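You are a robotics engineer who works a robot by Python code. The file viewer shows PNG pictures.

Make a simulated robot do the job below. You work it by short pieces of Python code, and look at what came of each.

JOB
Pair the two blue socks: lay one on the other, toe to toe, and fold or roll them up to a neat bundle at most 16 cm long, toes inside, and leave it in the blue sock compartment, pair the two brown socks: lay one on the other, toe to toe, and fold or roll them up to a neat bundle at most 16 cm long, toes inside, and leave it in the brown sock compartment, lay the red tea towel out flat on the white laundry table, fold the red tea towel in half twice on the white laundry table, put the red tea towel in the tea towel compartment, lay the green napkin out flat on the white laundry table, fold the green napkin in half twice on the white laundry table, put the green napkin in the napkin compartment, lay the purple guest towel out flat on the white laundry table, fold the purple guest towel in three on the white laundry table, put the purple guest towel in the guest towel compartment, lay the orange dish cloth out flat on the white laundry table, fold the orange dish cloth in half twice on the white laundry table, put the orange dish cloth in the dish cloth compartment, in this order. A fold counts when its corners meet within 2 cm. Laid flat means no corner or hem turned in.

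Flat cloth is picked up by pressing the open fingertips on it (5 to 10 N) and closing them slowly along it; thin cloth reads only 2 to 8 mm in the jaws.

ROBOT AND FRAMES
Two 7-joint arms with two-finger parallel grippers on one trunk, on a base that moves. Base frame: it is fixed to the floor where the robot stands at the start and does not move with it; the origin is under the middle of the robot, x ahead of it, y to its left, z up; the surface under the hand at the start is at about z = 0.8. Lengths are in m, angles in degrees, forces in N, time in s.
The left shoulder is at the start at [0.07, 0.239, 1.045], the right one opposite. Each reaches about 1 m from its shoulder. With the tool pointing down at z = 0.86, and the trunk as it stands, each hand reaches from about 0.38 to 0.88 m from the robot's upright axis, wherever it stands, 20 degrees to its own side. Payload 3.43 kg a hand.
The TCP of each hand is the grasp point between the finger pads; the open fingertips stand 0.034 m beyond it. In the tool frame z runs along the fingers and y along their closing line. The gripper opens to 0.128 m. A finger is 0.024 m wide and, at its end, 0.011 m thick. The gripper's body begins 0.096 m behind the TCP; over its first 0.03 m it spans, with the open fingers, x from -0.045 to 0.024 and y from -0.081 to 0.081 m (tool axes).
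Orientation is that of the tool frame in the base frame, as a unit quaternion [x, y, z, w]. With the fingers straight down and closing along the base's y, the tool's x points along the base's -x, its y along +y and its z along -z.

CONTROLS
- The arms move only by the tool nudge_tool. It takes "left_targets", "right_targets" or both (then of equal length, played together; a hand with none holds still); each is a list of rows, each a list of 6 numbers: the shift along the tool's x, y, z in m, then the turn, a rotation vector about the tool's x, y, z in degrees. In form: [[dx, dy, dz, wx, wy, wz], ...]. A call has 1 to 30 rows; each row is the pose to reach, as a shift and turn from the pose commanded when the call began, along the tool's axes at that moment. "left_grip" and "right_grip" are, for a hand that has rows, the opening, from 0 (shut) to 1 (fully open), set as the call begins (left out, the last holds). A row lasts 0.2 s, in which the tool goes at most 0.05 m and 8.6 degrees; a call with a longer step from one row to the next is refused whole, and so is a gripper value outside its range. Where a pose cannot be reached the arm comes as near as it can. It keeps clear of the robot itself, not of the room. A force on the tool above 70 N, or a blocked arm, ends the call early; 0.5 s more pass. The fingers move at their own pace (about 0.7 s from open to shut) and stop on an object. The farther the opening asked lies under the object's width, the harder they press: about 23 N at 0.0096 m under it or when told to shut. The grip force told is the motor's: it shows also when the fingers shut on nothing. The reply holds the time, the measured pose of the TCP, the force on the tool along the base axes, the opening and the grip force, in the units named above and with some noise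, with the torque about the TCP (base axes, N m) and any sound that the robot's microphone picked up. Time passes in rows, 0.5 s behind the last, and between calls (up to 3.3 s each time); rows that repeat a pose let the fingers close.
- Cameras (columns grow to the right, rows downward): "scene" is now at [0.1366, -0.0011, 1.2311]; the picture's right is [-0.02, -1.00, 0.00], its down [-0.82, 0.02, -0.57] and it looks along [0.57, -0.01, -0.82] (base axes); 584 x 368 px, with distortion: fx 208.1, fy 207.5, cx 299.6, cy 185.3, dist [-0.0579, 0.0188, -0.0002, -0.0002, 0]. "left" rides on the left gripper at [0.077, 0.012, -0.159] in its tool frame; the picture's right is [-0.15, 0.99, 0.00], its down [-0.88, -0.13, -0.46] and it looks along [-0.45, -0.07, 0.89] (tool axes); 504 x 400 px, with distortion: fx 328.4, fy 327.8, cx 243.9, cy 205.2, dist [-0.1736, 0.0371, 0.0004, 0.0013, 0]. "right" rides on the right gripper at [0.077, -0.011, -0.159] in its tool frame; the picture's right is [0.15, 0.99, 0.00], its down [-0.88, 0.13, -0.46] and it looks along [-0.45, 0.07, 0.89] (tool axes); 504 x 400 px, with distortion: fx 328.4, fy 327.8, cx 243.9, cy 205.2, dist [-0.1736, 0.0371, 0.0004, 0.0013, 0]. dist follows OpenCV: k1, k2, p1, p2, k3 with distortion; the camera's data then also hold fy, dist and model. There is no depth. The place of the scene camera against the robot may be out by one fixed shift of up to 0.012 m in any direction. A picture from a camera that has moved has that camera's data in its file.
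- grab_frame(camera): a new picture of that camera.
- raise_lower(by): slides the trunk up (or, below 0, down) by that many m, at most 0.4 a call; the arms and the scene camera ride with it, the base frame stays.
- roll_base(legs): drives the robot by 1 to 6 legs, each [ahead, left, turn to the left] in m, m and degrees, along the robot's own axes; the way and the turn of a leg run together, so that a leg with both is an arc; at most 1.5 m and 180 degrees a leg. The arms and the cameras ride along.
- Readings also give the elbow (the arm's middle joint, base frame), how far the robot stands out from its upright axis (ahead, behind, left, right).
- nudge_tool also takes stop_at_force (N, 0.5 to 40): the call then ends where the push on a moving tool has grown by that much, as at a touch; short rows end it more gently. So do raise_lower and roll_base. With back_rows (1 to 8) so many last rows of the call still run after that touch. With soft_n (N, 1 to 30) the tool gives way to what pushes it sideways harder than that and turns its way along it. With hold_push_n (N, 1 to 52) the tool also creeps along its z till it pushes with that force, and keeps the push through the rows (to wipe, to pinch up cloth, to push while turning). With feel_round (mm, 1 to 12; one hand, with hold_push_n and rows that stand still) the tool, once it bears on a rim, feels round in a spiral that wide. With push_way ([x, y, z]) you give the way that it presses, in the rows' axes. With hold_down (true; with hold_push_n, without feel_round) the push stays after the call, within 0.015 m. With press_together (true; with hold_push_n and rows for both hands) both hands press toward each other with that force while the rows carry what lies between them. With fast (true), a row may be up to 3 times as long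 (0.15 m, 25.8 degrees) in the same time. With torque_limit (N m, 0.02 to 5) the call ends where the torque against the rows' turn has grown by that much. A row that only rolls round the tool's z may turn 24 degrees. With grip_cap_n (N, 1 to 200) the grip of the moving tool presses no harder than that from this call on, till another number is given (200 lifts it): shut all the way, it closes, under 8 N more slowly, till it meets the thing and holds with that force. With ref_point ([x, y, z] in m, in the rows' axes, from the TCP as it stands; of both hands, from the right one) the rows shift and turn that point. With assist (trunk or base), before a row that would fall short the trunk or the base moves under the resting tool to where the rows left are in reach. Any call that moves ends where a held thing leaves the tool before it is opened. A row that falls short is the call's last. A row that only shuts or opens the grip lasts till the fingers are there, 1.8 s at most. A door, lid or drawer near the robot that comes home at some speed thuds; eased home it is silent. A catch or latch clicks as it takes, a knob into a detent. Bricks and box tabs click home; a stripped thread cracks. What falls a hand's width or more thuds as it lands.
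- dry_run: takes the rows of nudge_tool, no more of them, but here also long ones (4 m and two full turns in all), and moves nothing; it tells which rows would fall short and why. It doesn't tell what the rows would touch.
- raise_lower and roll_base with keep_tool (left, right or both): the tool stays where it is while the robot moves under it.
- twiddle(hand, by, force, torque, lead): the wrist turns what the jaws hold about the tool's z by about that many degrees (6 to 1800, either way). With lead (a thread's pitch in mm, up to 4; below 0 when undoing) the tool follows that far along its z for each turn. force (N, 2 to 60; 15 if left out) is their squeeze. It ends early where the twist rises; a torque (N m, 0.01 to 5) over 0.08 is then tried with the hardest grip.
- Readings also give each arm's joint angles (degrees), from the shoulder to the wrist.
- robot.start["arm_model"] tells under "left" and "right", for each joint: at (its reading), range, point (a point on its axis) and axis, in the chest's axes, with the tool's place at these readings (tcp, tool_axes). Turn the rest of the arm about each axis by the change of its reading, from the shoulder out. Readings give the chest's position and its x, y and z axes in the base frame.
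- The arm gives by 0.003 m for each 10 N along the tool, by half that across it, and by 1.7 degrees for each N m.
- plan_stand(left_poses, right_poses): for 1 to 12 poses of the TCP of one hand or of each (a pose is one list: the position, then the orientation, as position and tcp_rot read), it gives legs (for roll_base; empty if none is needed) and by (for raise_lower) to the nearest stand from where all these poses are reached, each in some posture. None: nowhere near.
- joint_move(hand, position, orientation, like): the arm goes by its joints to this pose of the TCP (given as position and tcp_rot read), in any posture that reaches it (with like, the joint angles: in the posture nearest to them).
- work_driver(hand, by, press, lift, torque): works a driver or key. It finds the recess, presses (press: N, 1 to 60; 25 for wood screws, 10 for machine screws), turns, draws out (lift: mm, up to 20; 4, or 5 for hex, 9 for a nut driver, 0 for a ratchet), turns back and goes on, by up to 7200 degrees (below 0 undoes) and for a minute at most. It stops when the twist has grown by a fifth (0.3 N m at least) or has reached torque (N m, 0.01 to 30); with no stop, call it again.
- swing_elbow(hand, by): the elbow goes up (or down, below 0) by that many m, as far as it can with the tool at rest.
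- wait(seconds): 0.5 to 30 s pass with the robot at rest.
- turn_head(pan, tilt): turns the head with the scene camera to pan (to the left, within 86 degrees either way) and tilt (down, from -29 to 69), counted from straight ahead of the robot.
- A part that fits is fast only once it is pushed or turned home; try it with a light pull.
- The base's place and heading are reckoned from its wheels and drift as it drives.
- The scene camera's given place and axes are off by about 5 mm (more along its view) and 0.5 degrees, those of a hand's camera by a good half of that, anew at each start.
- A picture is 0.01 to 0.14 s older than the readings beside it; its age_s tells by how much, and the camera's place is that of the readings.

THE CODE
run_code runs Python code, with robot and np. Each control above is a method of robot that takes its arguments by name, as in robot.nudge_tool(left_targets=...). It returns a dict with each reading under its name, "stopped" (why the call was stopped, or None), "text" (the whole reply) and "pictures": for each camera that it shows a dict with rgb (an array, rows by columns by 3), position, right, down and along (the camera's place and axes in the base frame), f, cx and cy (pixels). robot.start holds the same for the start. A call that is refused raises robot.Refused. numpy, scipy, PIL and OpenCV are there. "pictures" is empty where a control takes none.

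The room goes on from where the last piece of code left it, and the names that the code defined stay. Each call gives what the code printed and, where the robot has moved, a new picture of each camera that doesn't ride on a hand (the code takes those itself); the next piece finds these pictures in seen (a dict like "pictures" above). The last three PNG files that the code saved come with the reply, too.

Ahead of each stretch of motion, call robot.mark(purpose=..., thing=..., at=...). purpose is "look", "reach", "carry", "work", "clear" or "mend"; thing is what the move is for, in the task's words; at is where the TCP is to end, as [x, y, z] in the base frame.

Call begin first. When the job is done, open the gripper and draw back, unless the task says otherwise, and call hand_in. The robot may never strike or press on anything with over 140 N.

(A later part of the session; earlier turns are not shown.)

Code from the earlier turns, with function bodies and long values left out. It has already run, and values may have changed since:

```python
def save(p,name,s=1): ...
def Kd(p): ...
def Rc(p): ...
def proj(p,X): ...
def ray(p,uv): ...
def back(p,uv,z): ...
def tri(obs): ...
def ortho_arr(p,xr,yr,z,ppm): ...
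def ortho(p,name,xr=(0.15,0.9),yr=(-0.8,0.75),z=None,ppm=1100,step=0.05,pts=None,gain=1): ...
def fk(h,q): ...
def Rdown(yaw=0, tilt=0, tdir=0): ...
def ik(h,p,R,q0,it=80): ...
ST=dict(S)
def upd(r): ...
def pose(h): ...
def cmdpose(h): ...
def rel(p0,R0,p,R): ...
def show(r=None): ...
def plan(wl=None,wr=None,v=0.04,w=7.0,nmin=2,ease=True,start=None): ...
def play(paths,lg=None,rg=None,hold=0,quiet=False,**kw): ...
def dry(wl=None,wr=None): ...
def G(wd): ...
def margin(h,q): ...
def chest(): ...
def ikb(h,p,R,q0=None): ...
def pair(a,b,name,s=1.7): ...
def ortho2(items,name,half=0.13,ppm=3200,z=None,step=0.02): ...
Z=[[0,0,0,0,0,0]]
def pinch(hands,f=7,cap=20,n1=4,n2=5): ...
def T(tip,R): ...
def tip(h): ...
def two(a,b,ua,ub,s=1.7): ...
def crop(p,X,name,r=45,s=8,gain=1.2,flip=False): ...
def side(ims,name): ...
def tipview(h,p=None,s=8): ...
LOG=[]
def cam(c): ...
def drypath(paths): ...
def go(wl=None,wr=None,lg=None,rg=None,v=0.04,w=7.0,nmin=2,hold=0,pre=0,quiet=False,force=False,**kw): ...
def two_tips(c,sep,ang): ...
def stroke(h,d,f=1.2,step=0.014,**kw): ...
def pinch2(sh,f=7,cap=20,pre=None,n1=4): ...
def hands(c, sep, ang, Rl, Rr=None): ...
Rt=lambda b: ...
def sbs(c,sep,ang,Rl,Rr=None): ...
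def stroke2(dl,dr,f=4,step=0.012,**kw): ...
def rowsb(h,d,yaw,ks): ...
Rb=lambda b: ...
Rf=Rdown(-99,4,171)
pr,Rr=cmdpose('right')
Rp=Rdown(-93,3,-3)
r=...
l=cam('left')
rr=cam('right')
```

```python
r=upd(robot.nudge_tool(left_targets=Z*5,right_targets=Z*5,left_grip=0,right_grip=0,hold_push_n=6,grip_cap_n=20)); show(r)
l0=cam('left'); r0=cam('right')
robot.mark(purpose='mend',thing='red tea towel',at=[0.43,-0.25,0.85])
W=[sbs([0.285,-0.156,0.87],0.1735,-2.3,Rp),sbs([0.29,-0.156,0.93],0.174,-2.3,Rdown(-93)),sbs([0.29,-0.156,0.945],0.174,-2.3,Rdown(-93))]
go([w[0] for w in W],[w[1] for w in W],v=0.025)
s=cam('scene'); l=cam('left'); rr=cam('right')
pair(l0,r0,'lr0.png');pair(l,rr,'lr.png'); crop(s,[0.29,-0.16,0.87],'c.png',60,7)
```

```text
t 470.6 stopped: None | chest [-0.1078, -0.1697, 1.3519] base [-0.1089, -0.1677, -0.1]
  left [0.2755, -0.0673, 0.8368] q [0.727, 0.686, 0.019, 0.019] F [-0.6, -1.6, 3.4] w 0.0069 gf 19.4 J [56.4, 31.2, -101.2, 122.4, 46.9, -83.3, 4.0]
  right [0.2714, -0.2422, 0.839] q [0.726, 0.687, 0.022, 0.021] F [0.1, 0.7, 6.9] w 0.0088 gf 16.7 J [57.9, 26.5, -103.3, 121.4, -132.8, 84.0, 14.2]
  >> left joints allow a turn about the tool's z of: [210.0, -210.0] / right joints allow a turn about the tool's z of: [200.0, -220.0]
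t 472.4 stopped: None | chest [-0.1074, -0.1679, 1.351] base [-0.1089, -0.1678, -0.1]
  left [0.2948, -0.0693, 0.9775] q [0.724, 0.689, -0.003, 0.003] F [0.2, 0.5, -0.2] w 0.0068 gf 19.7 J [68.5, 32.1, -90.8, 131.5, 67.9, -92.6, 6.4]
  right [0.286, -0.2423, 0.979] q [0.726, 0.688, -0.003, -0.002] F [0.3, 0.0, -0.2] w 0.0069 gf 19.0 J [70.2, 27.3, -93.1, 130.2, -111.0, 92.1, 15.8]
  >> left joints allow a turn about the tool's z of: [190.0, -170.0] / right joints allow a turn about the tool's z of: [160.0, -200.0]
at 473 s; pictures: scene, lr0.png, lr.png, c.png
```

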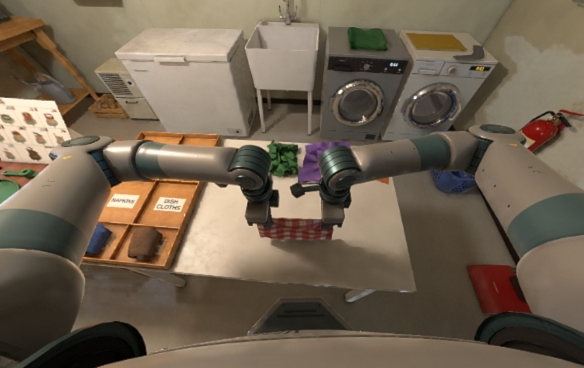

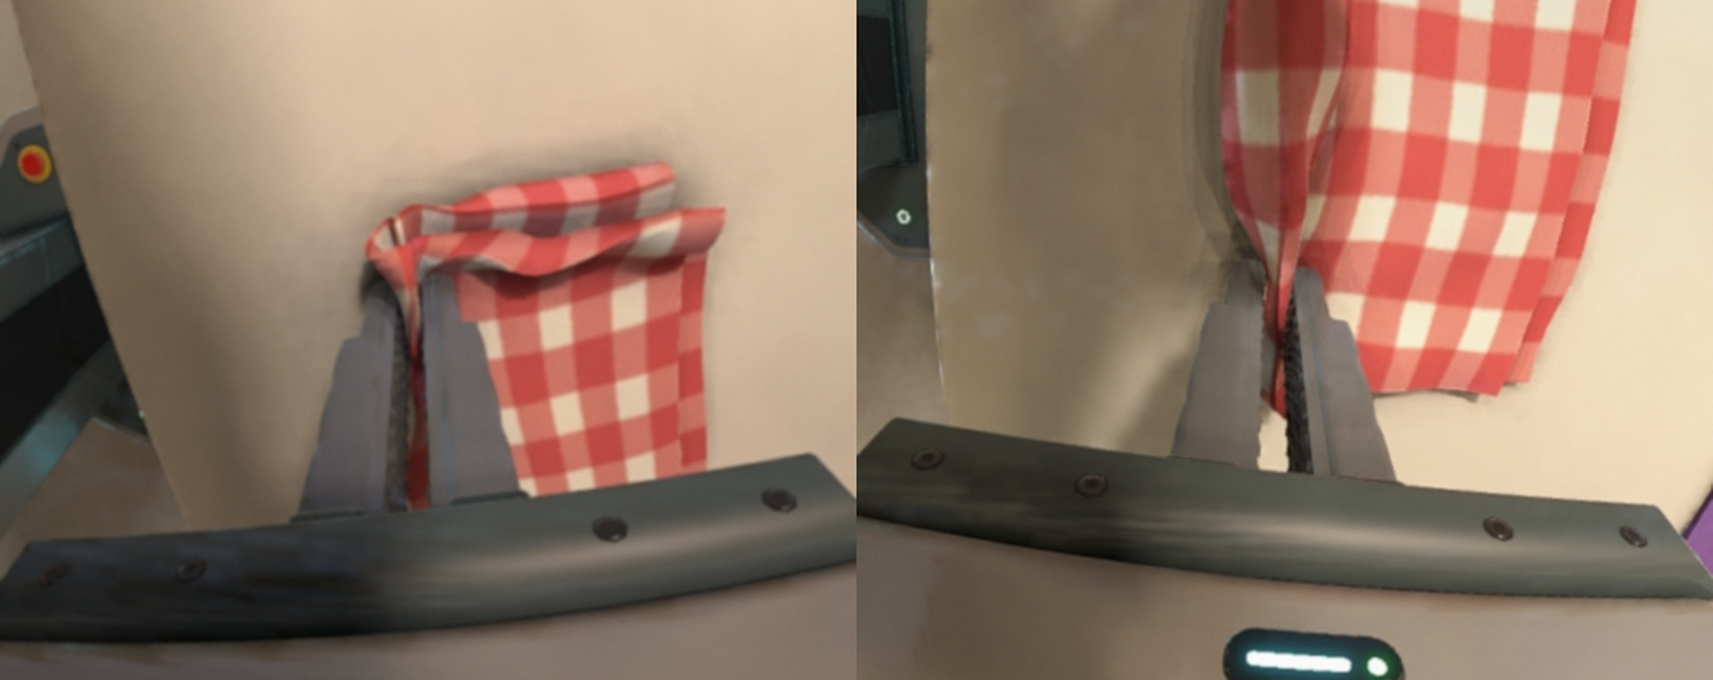

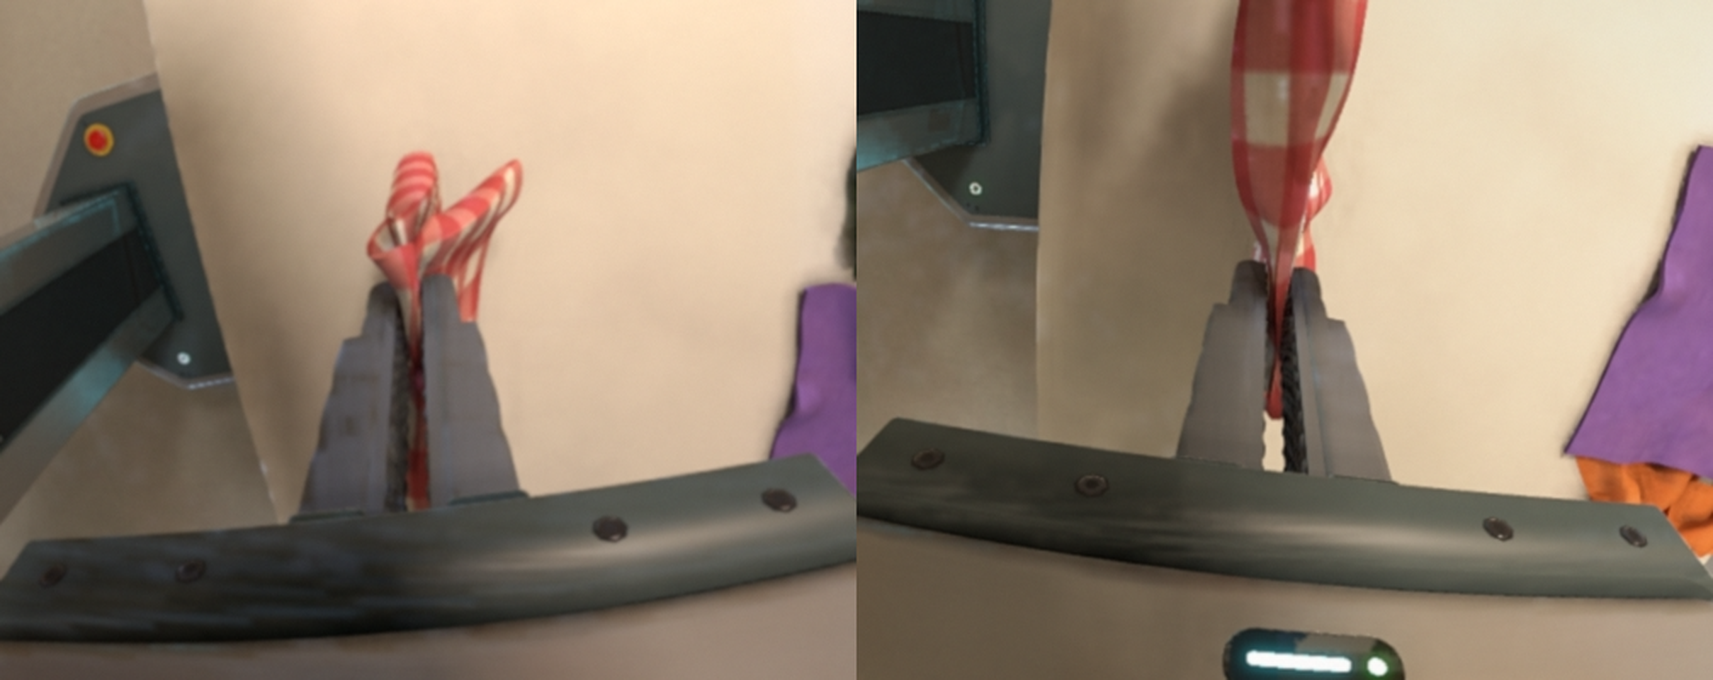

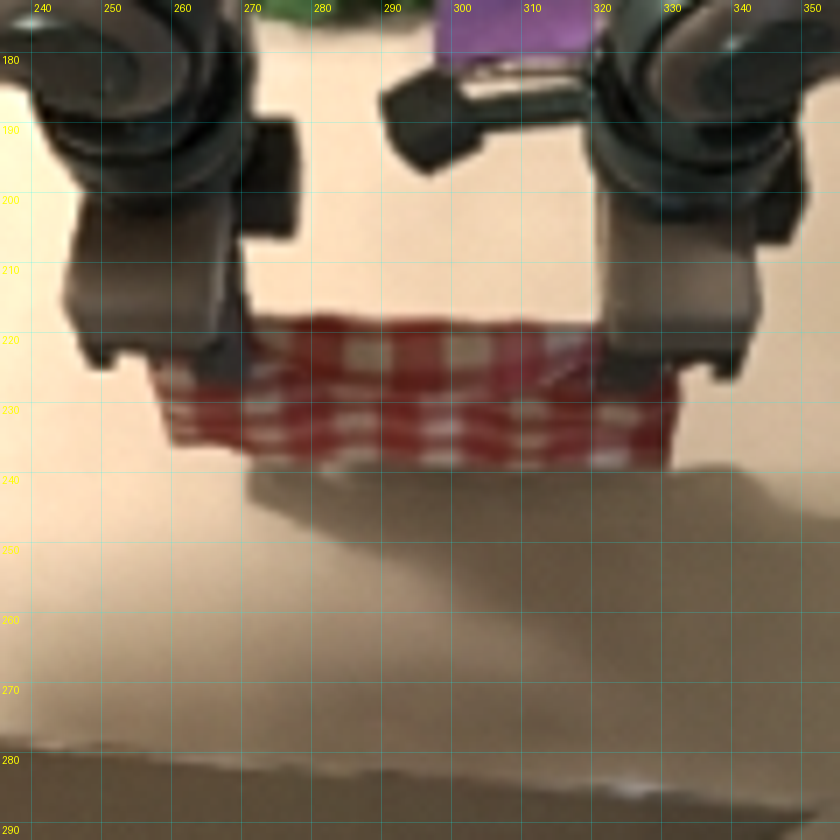

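```python
Rc=lambda b:Rdown(-93,b,177)
W=[sbs([0.325,-0.157,0.918],0.174,-2.3,Rc(2)),sbs([0.38,-0.159,0.888],0.174,-2.3,Rc(8)),sbs([0.425,-0.161,0.848],0.174,-2.3,Rc(16)),sbs([0.455,-0.162,0.818],0.174,-2.3,Rc(20))]
go([w[0] for w in W],[w[1] for w in W],v=0.022)
s=cam('scene'); l=cam('left'); rr=cam('right')
pair(l,rr,'lr.png')
ortho(s,'o.png',(0.2,0.6),(-0.35,0.05),0.806,2400,0.05)
ortho2([(l,(0.42,-0.1)),(rr,(0.42,-0.22))],'o2.png',z=0.806,half=0.13,ppm=3200)
```

```text
t 476.7 stopped: None | chest [-0.1058, -0.1688, 1.3514] base [-0.1088, -0.1678, -0.1]
  left [0.4682, -0.0765, 0.851] q [0.714, 0.678, -0.119, -0.131] F [-0.1, -1.4, 0.4] w 0.0067 gf 19.2 J [64.8, 17.6, -90.0, 70.2, 85.0, -88.0, -39.8]
  right [0.4639, -0.2491, 0.8498] q [0.714, 0.678, -0.121, -0.126] F [0.0, 0.6, -0.2] w 0.0069 gf 18.8 J [65.0, 17.2, -90.9, 71.2, -93.4, 85.4, -33.3]
  >> left joints allow a turn about the tool's z of: [130.0, -210.0] / right joints allow a turn about the tool's z of: [210.0, -130.0]
Traceback (most recent call last):
  File "code2", line 27, in ortho_arr
    Y,X=np.meshgrid(ys,xs); uv=proj(p,np.stack([X.ravel(),Y.ravel(),np.full(X.size,z)],1))
                               ~~~~^^^^^^^^^^^^^^^^^^^^^^^^^^^^^^^^^^^^^^^^^^^^^^^^^^^^^^^
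  File "code2", line 7, in proj
    X=np.asarray(X,float).reshape(-1,3); c=(X-p['position'])@Rc(p).T
                                                             ~~^^^
  File "code138", line 1, in <lambda>
    Rc=lambda b:Rdown(-93,b,177)
                ~~~~~^^^^^^^^^^^
  File "code3", line 19, in Rdown
    R=Rot.from_rotvec(ax*np.radians(tilt)).as_matrix()@R
                         ~~~~~~~~~~^^^^^^
TypeError: loop of ufunc does not support argument 0 of type dict which has no callable radians method
at 477 s; pictures: scene, lr.png
```

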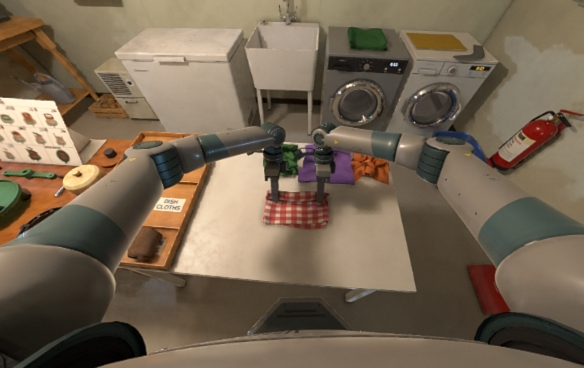

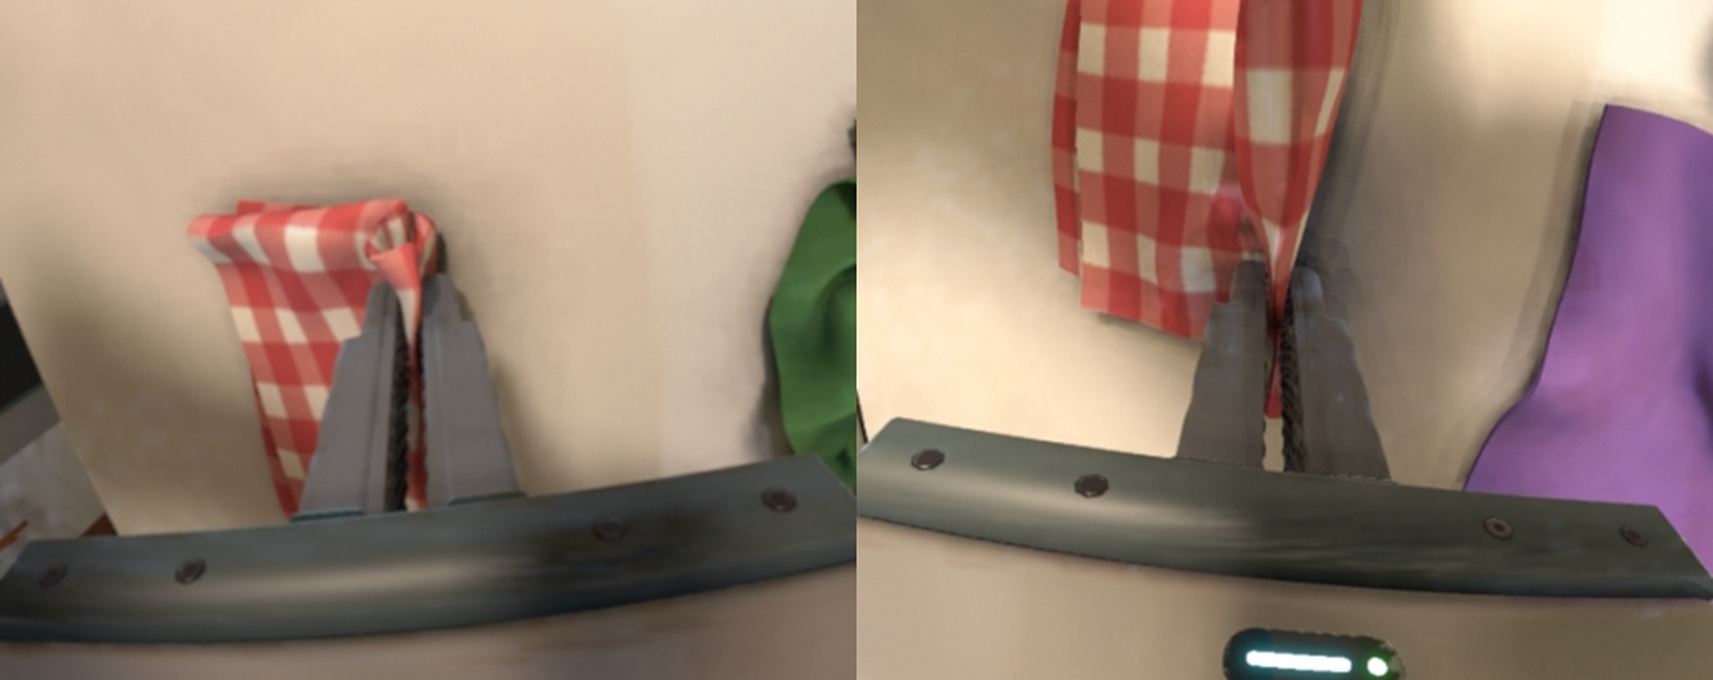

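```python
Rfar=lambda b:Rdown(-93,b,177)
def Rc(p): return np.array([p['right'],p['down'],p['along']],float)
ortho(s,'o.png',(0.2,0.6),(-0.35,0.05),0.806,2400,0.05)
ortho2([(l,(0.42,-0.1)),(rr,(0.42,-0.22))],'o2.png',z=0.806,half=0.13,ppm=3200)
```

```text
at 477 s; pictures: o.png, o2.png
```

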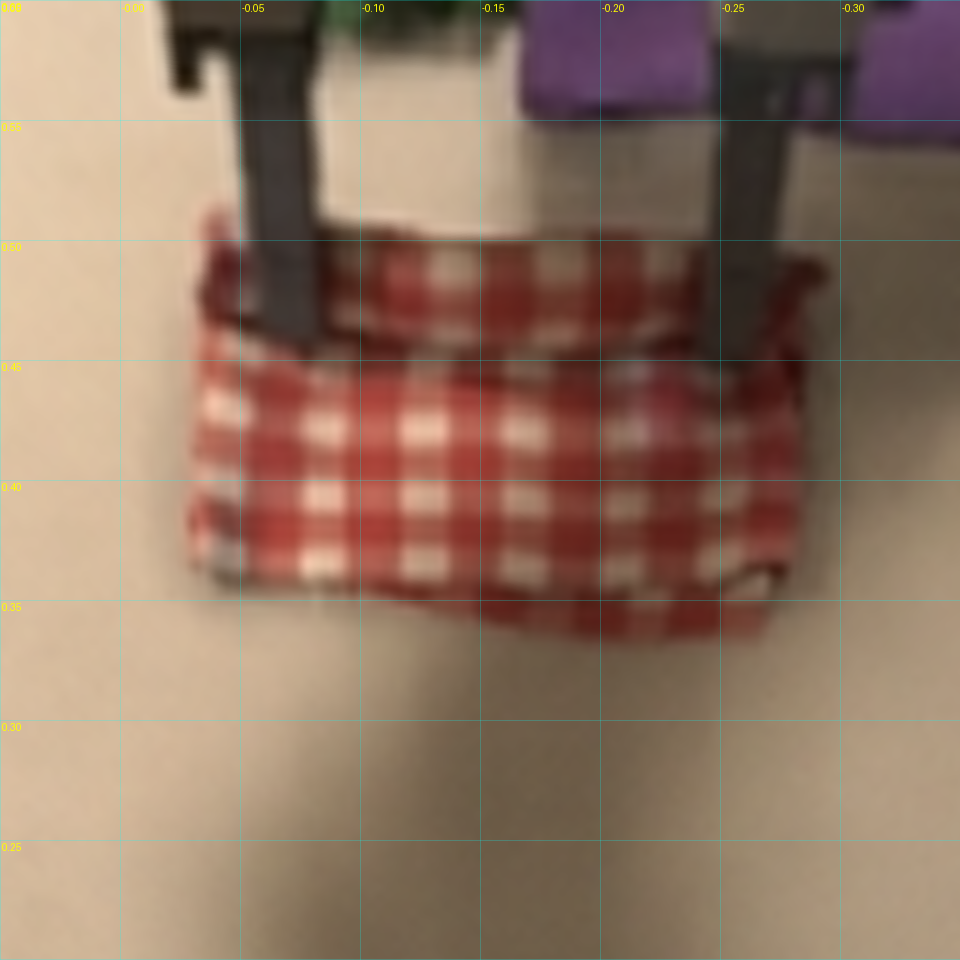

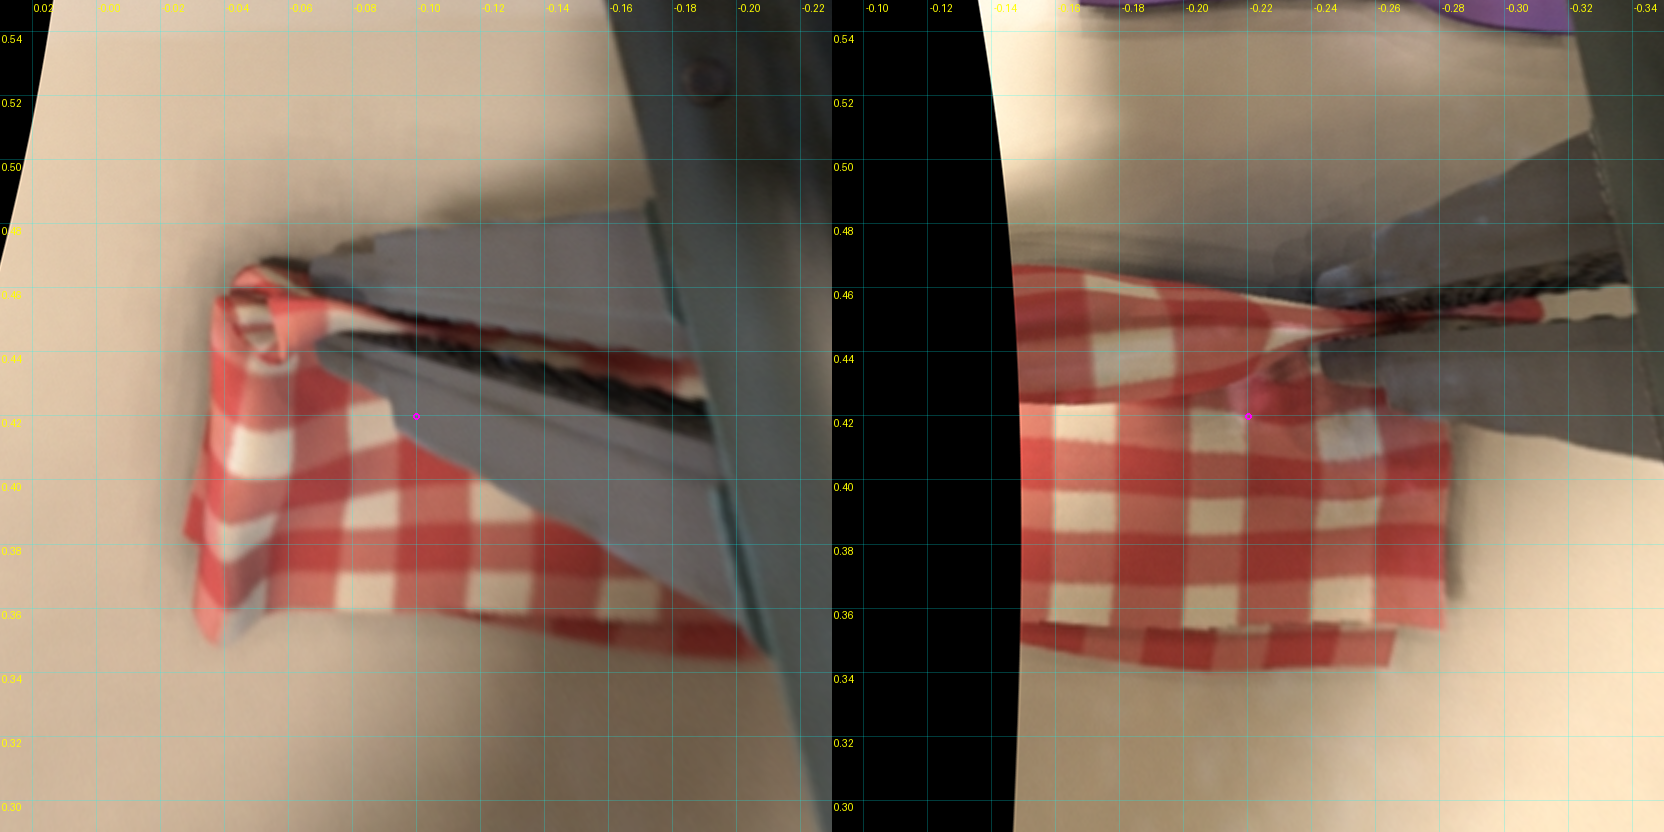

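```python
robot.mark(purpose='clear',thing='red tea towel',at=[0.45,-0.25,0.9])
W=[sbs([0.468,-0.1625,0.84],0.174,-2.3,Rfar(18)),sbs([0.455,-0.162,0.885],0.176,-2.3,Rfar(3))]
go([w[0] for w in W],[w[1] for w in W],lg=G(0.05),rg=G(0.05),v=0.022,pre=1)
s=cam('scene'); l=cam('left'); rr=cam('right')
pair(l,rr,'lr.png')
ortho(s,'o.png',(0.2,0.6),(-0.35,0.05),0.806,2400,0.05)
ortho2([(l,(0.42,-0.1)),(rr,(0.42,-0.22))],'o2.png',z=0.806,half=0.13,ppm=3200)
```

```text
t 479.0 stopped: None | chest [-0.1049, -0.1677, 1.3517] base [-0.1088, -0.1678, -0.1]
  left [0.4616, -0.073, 0.9184] q [0.725, 0.688, -0.016, -0.017] F [-0.4, 0.7, 0.9] w 0.0497 gf 0.1 J [69.6, 26.6, -91.0, 96.5, 72.8, -83.0, -21.8]
  right [0.4534, -0.2505, 0.9189] q [0.725, 0.689, -0.014, -0.019] F [0.7, 0.5, 0.1] w 0.0497 gf 0.0 J [70.3, 25.1, -92.1, 97.0, -106.6, 82.3, -14.1]
  >> left joints allow a turn about the tool's z of: [150.0, -210.0] / right joints allow a turn about the tool's z of: [200.0, -160.0]
at 479 s; pictures: scene, lr.png, o.png, o2.png
```

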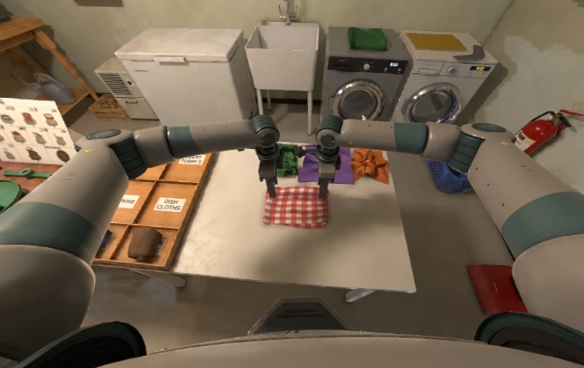

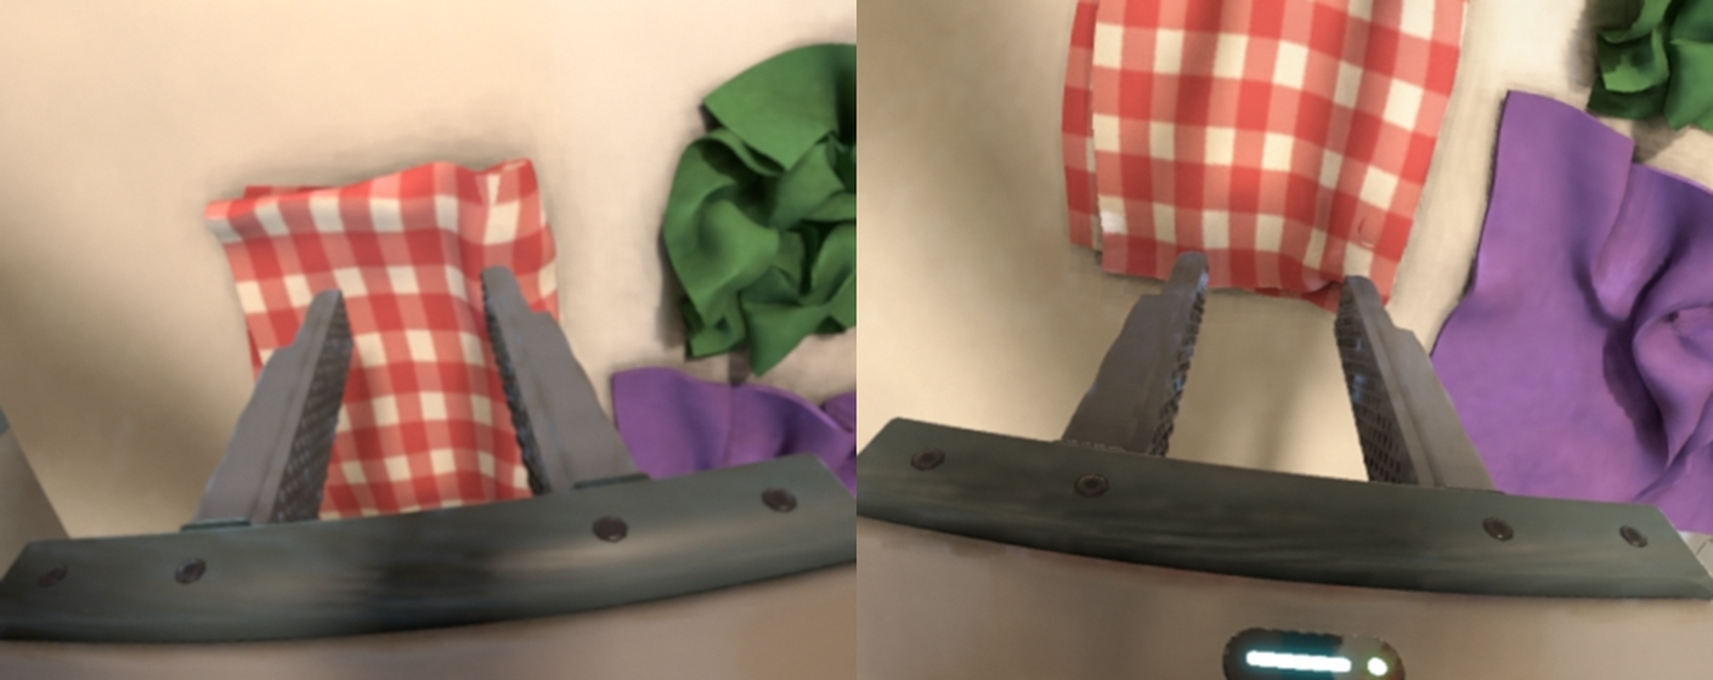

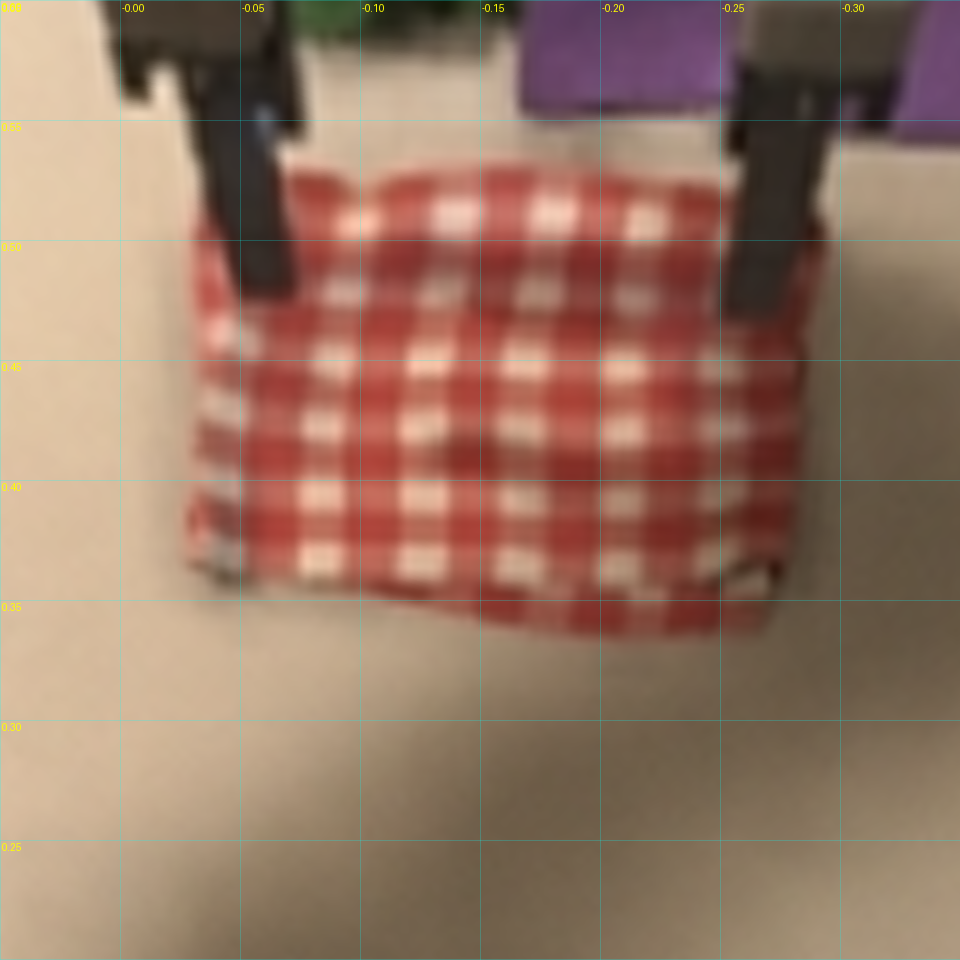

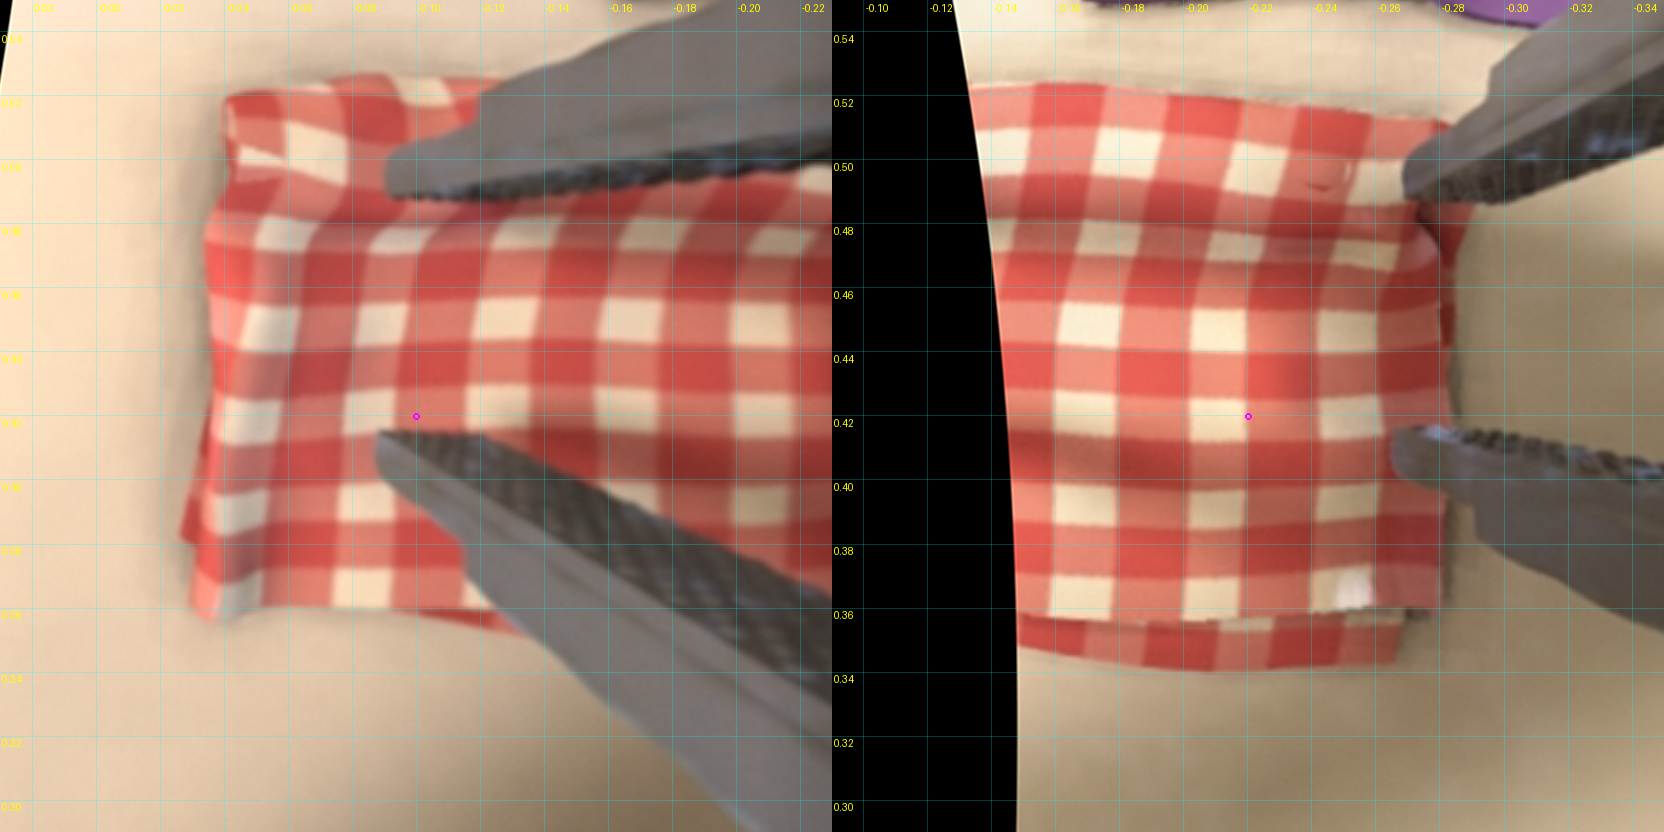

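```python
robot.mark(purpose='look',thing='red tea towel',at=[0.36,-0.40,0.86])
go(None,[T([0.40,-0.32,0.865],Rdown(-93,25,87)),T([0.355,-0.385,0.835],Rdown(-93,55,87))],rg=G(0.02),v=0.035)
rr=cam('right')
save(rr,'r.png',2)
crop(rr,[0.37,-0.272,0.805],'c.png',60,8)
```

```text
t 482.1 stopped: None | chest [-0.1058, -0.1704, 1.351] base [-0.1088, -0.1678, -0.1]
  left [0.461, -0.0734, 0.9196] q [0.726, 0.688, -0.016, -0.017] F [-1.1, -0.4, -0.3] w 0.0497 gf 0.1 J [69.7, 26.6, -90.9, 96.2, 73.0, -83.1, -22.0]
  right [0.3535, -0.4124, 0.8562] q [0.646, 0.611, 0.332, -0.316] F [0.3, -0.9, 0.0] w 0.0204 gf 0.0 J [34.3, 61.0, -72.0, 97.4, -55.1, 40.8, -92.0]
  >> right joints allow a turn about the tool's z of: [320.0, -90.0]
at 482 s; pictures: scene, r.png, c.png
```

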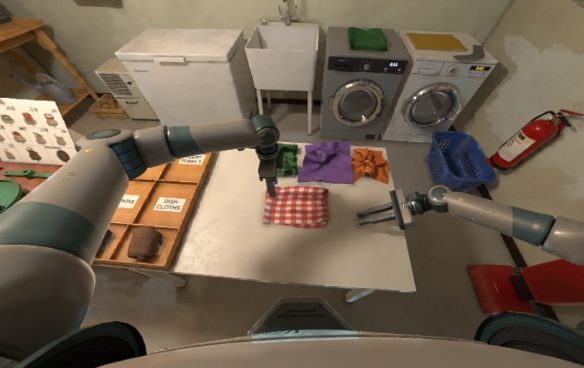

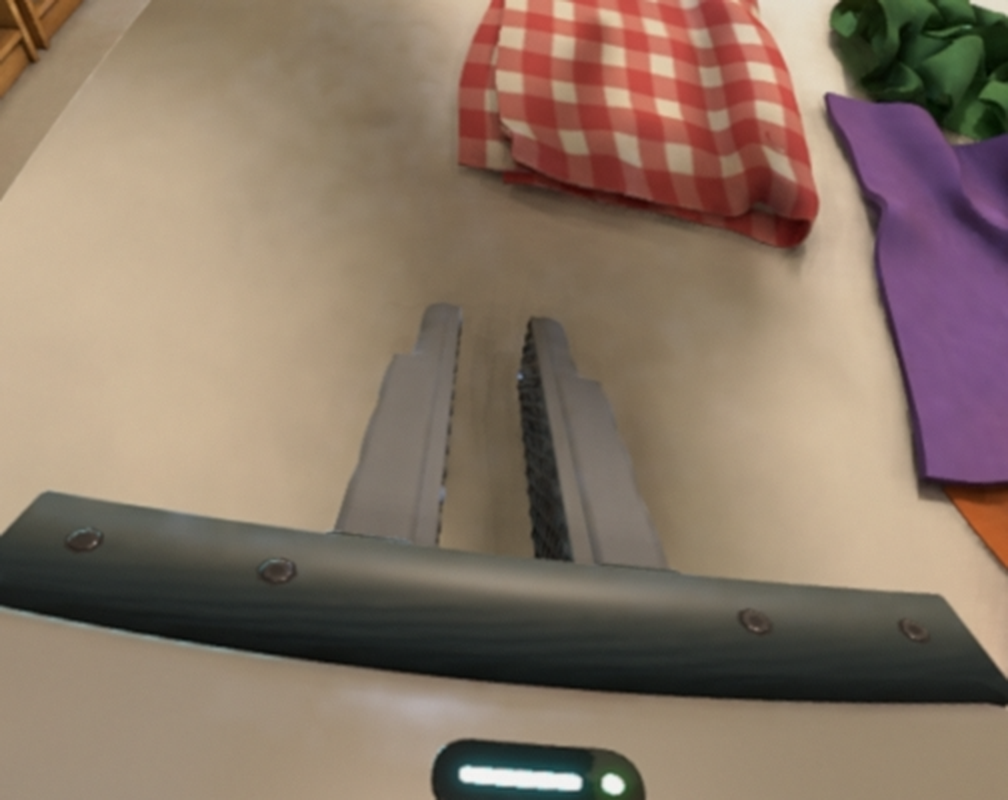

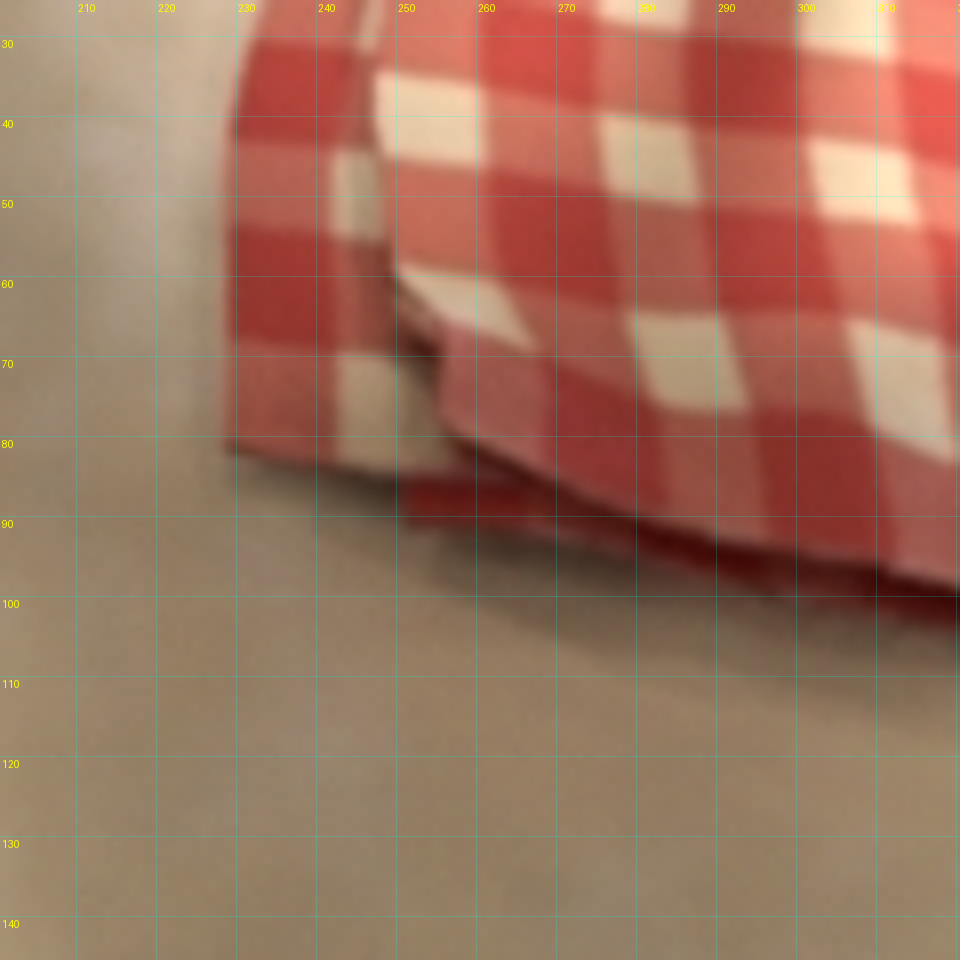

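```python
print(back(rr,[(228.5,82)],0.805),back(rr,[(251.5,91)],0.803))
print([ (c,round(t,1)) for c,t,p in LOG[-6:]])
rprev=[p for c,t,p in LOG if c=='right'][-2]
u1=proj(rprev,[0.360,-0.2805,0.806])[0]; u2=proj(rprev,[0.343,-0.2665,0.806])[0]
print(tri([(rr,(255.5,79)),(rprev,u1)]),tri([(rr,(228.5,82)),(rprev,u2)]))
```

```text
[[ 0.34053209 -0.27037775  0.805     ]] [[ 0.36171024 -0.27675263  0.803     ]]
[('left', 476.7), ('right', 476.7), ('scene', 479.0), ('left', 479.0), ('right', 479.0), ('right', 482.1)]
(array([ 0.36350185, -0.27626598,  0.81691012]), [0.0002, 0.0002]) (array([ 0.34100559, -0.26764725,  0.80227411]), [0.0005, 0.0005])
at 482 s; pictures: none, as the robot has not moved
```

```python
robot.mark(purpose='mend',thing='red tea towel',at=[0.382,-0.258,0.838])
Rv=Rdown(-91)
go(None,[T([0.37,-0.31,0.85],Rdown(-92,25,88)),T([0.382,-0.262,0.835],Rv),T([0.382,-0.259,0.8055],Rv)],rg=G(0.05),v=0.03)
r0=cam('right')
def rowsp(h,poses):
    p0,R0=cmdpose(h); return [rel(p0,R0,p,R) for p,R in poses]
go(None,[T([0.3895,-0.259,0.806],Rv)],rg=G(0.035),v=0.005,nmin=2,quiet=False)
r1=cam('right')
side([crop(r0,[0.385,-0.259,0.805],None,75,5),crop(r1,[0.385,-0.259,0.805],None,75,5)],'c.png')
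```

```text
t 485.4 stopped: None | chest [-0.1068, -0.1685, 1.3509] base [-0.1088, -0.1678, -0.1]
  left [0.4617, -0.0731, 0.918] q [0.726, 0.688, -0.017, -0.016] F [0.2, 0.5, 0.3] w 0.0497 gf 0.1 J [69.7, 26.6, -90.9, 96.4, 73.0, -83.1, -21.8]
  right [0.3821, -0.2593, 0.8398] q [0.713, 0.701, 0.0, -0.003] F [1.0, -0.6, 0.6] w 0.0503 gf 0.0 J [63.3, 27.5, -98.7, 105.0, -119.2, 76.6, -6.5]
  >> right joints allow a turn about the tool's z of: [220.0, -180.0]
t 486.3 stopped: None | chest [-0.1067, -0.1685, 1.3509] base [-0.1088, -0.1678, -0.1]
  left [0.4618, -0.0732, 0.918] q [0.726, 0.688, -0.017, -0.016] F [0.2, -0.3, -0.5] w 0.0497 gf 0.0 J [69.7, 26.6, -90.9, 96.4, 73.0, -83.1, -21.8]
  right [0.3895, -0.2603, 0.8402] q [0.713, 0.701, 0.0, 0.001] F [-0.6, -0.8, 0.9] w 0.0327 gf 0.1 J [63.6, 27.1, -98.6, 104.0, -118.9, 76.7, -7.2]
  >> right joints allow a turn about the tool's z of: [220.0, -180.0]
at 486 s; pictures: scene, c.png
```

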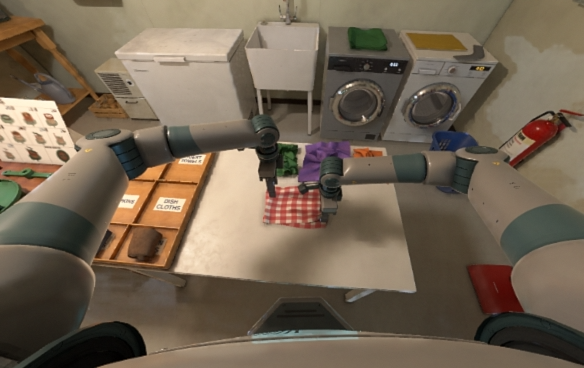

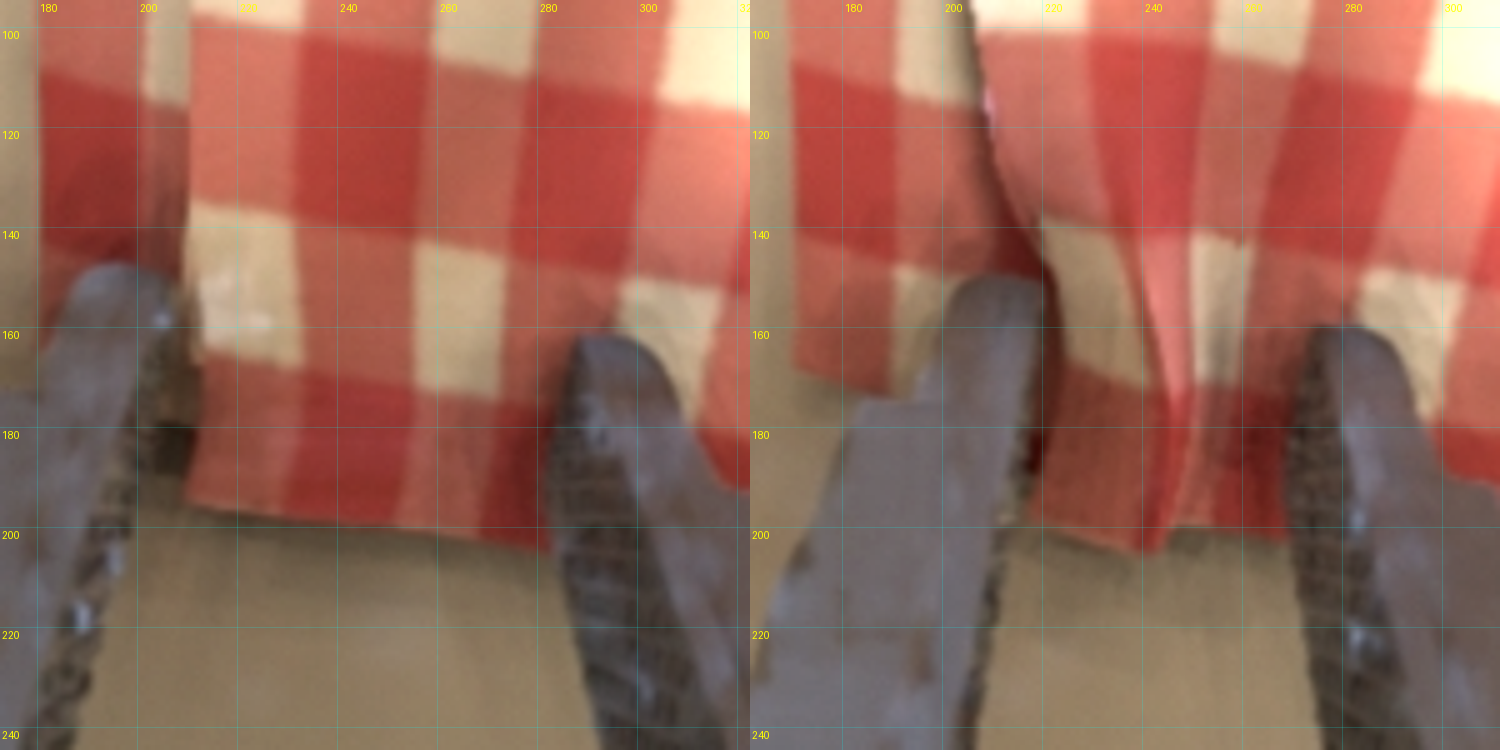

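```python
go(None,[T([0.402,-0.2595,0.806],Rv)],rg=0,v=0.007,nmin=3,hold=2,grip_cap_n=20)
r0=cam('right')
go(None,[T([0.392,-0.259,0.83],Rv)],v=0.012)
r1=cam('right'); s=cam('scene')
side([crop(r0,[0.385,-0.259,0.805],None,85,5),crop(r1,[0.385,-0.259,0.805],None,85,5)],'c.png')
crop(s,[0.38,-0.24,0.81],'c2.png',35,12)
```

```text
t 487.5 stopped: None | chest [-0.1068, -0.1685, 1.3509] base [-0.1088, -0.1678, -0.1]
  left [0.4617, -0.0732, 0.918] q [0.726, 0.688, -0.017, -0.016] F [0.7, -0.1, 0.7] w 0.0497 gf 0.0 J [69.7, 26.6, -90.9, 96.4, 73.0, -83.1, -21.8]
  right [0.4004, -0.2578, 0.8392] q [0.713, 0.701, 0.001, 0.001] F [-0.7, 0.5, 0.3] w 0.0034 gf 22.9 J [63.9, 26.5, -98.3, 101.9, -118.2, 76.3, -8.7]
  >> right joints allow a turn about the tool's z of: [220.0, -170.0]
t 488.7 stopped: None | chest [-0.1066, -0.1686, 1.3509] base [-0.1088, -0.1678, -0.1]
  left [0.4618, -0.0731, 0.918] q [0.726, 0.688, -0.017, -0.016] F [-0.3, 0.7, 0.8] w 0.0497 gf 0.0 J [69.7, 26.6, -90.9, 96.4, 73.0, -83.1, -21.8]
  right [0.393, -0.2586, 0.8632] q [0.712, 0.702, 0.0, -0.001] F [-0.4, -1.0, 0.2] w 0.0034 gf 23.2 J [65.4, 27.5, -97.4, 105.7, -116.8, 78.5, -7.1]
  >> right joints allow a turn about the tool's z of: [210.0, -180.0]
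at 489 s; pictures: scene, c.png, c2.png
```

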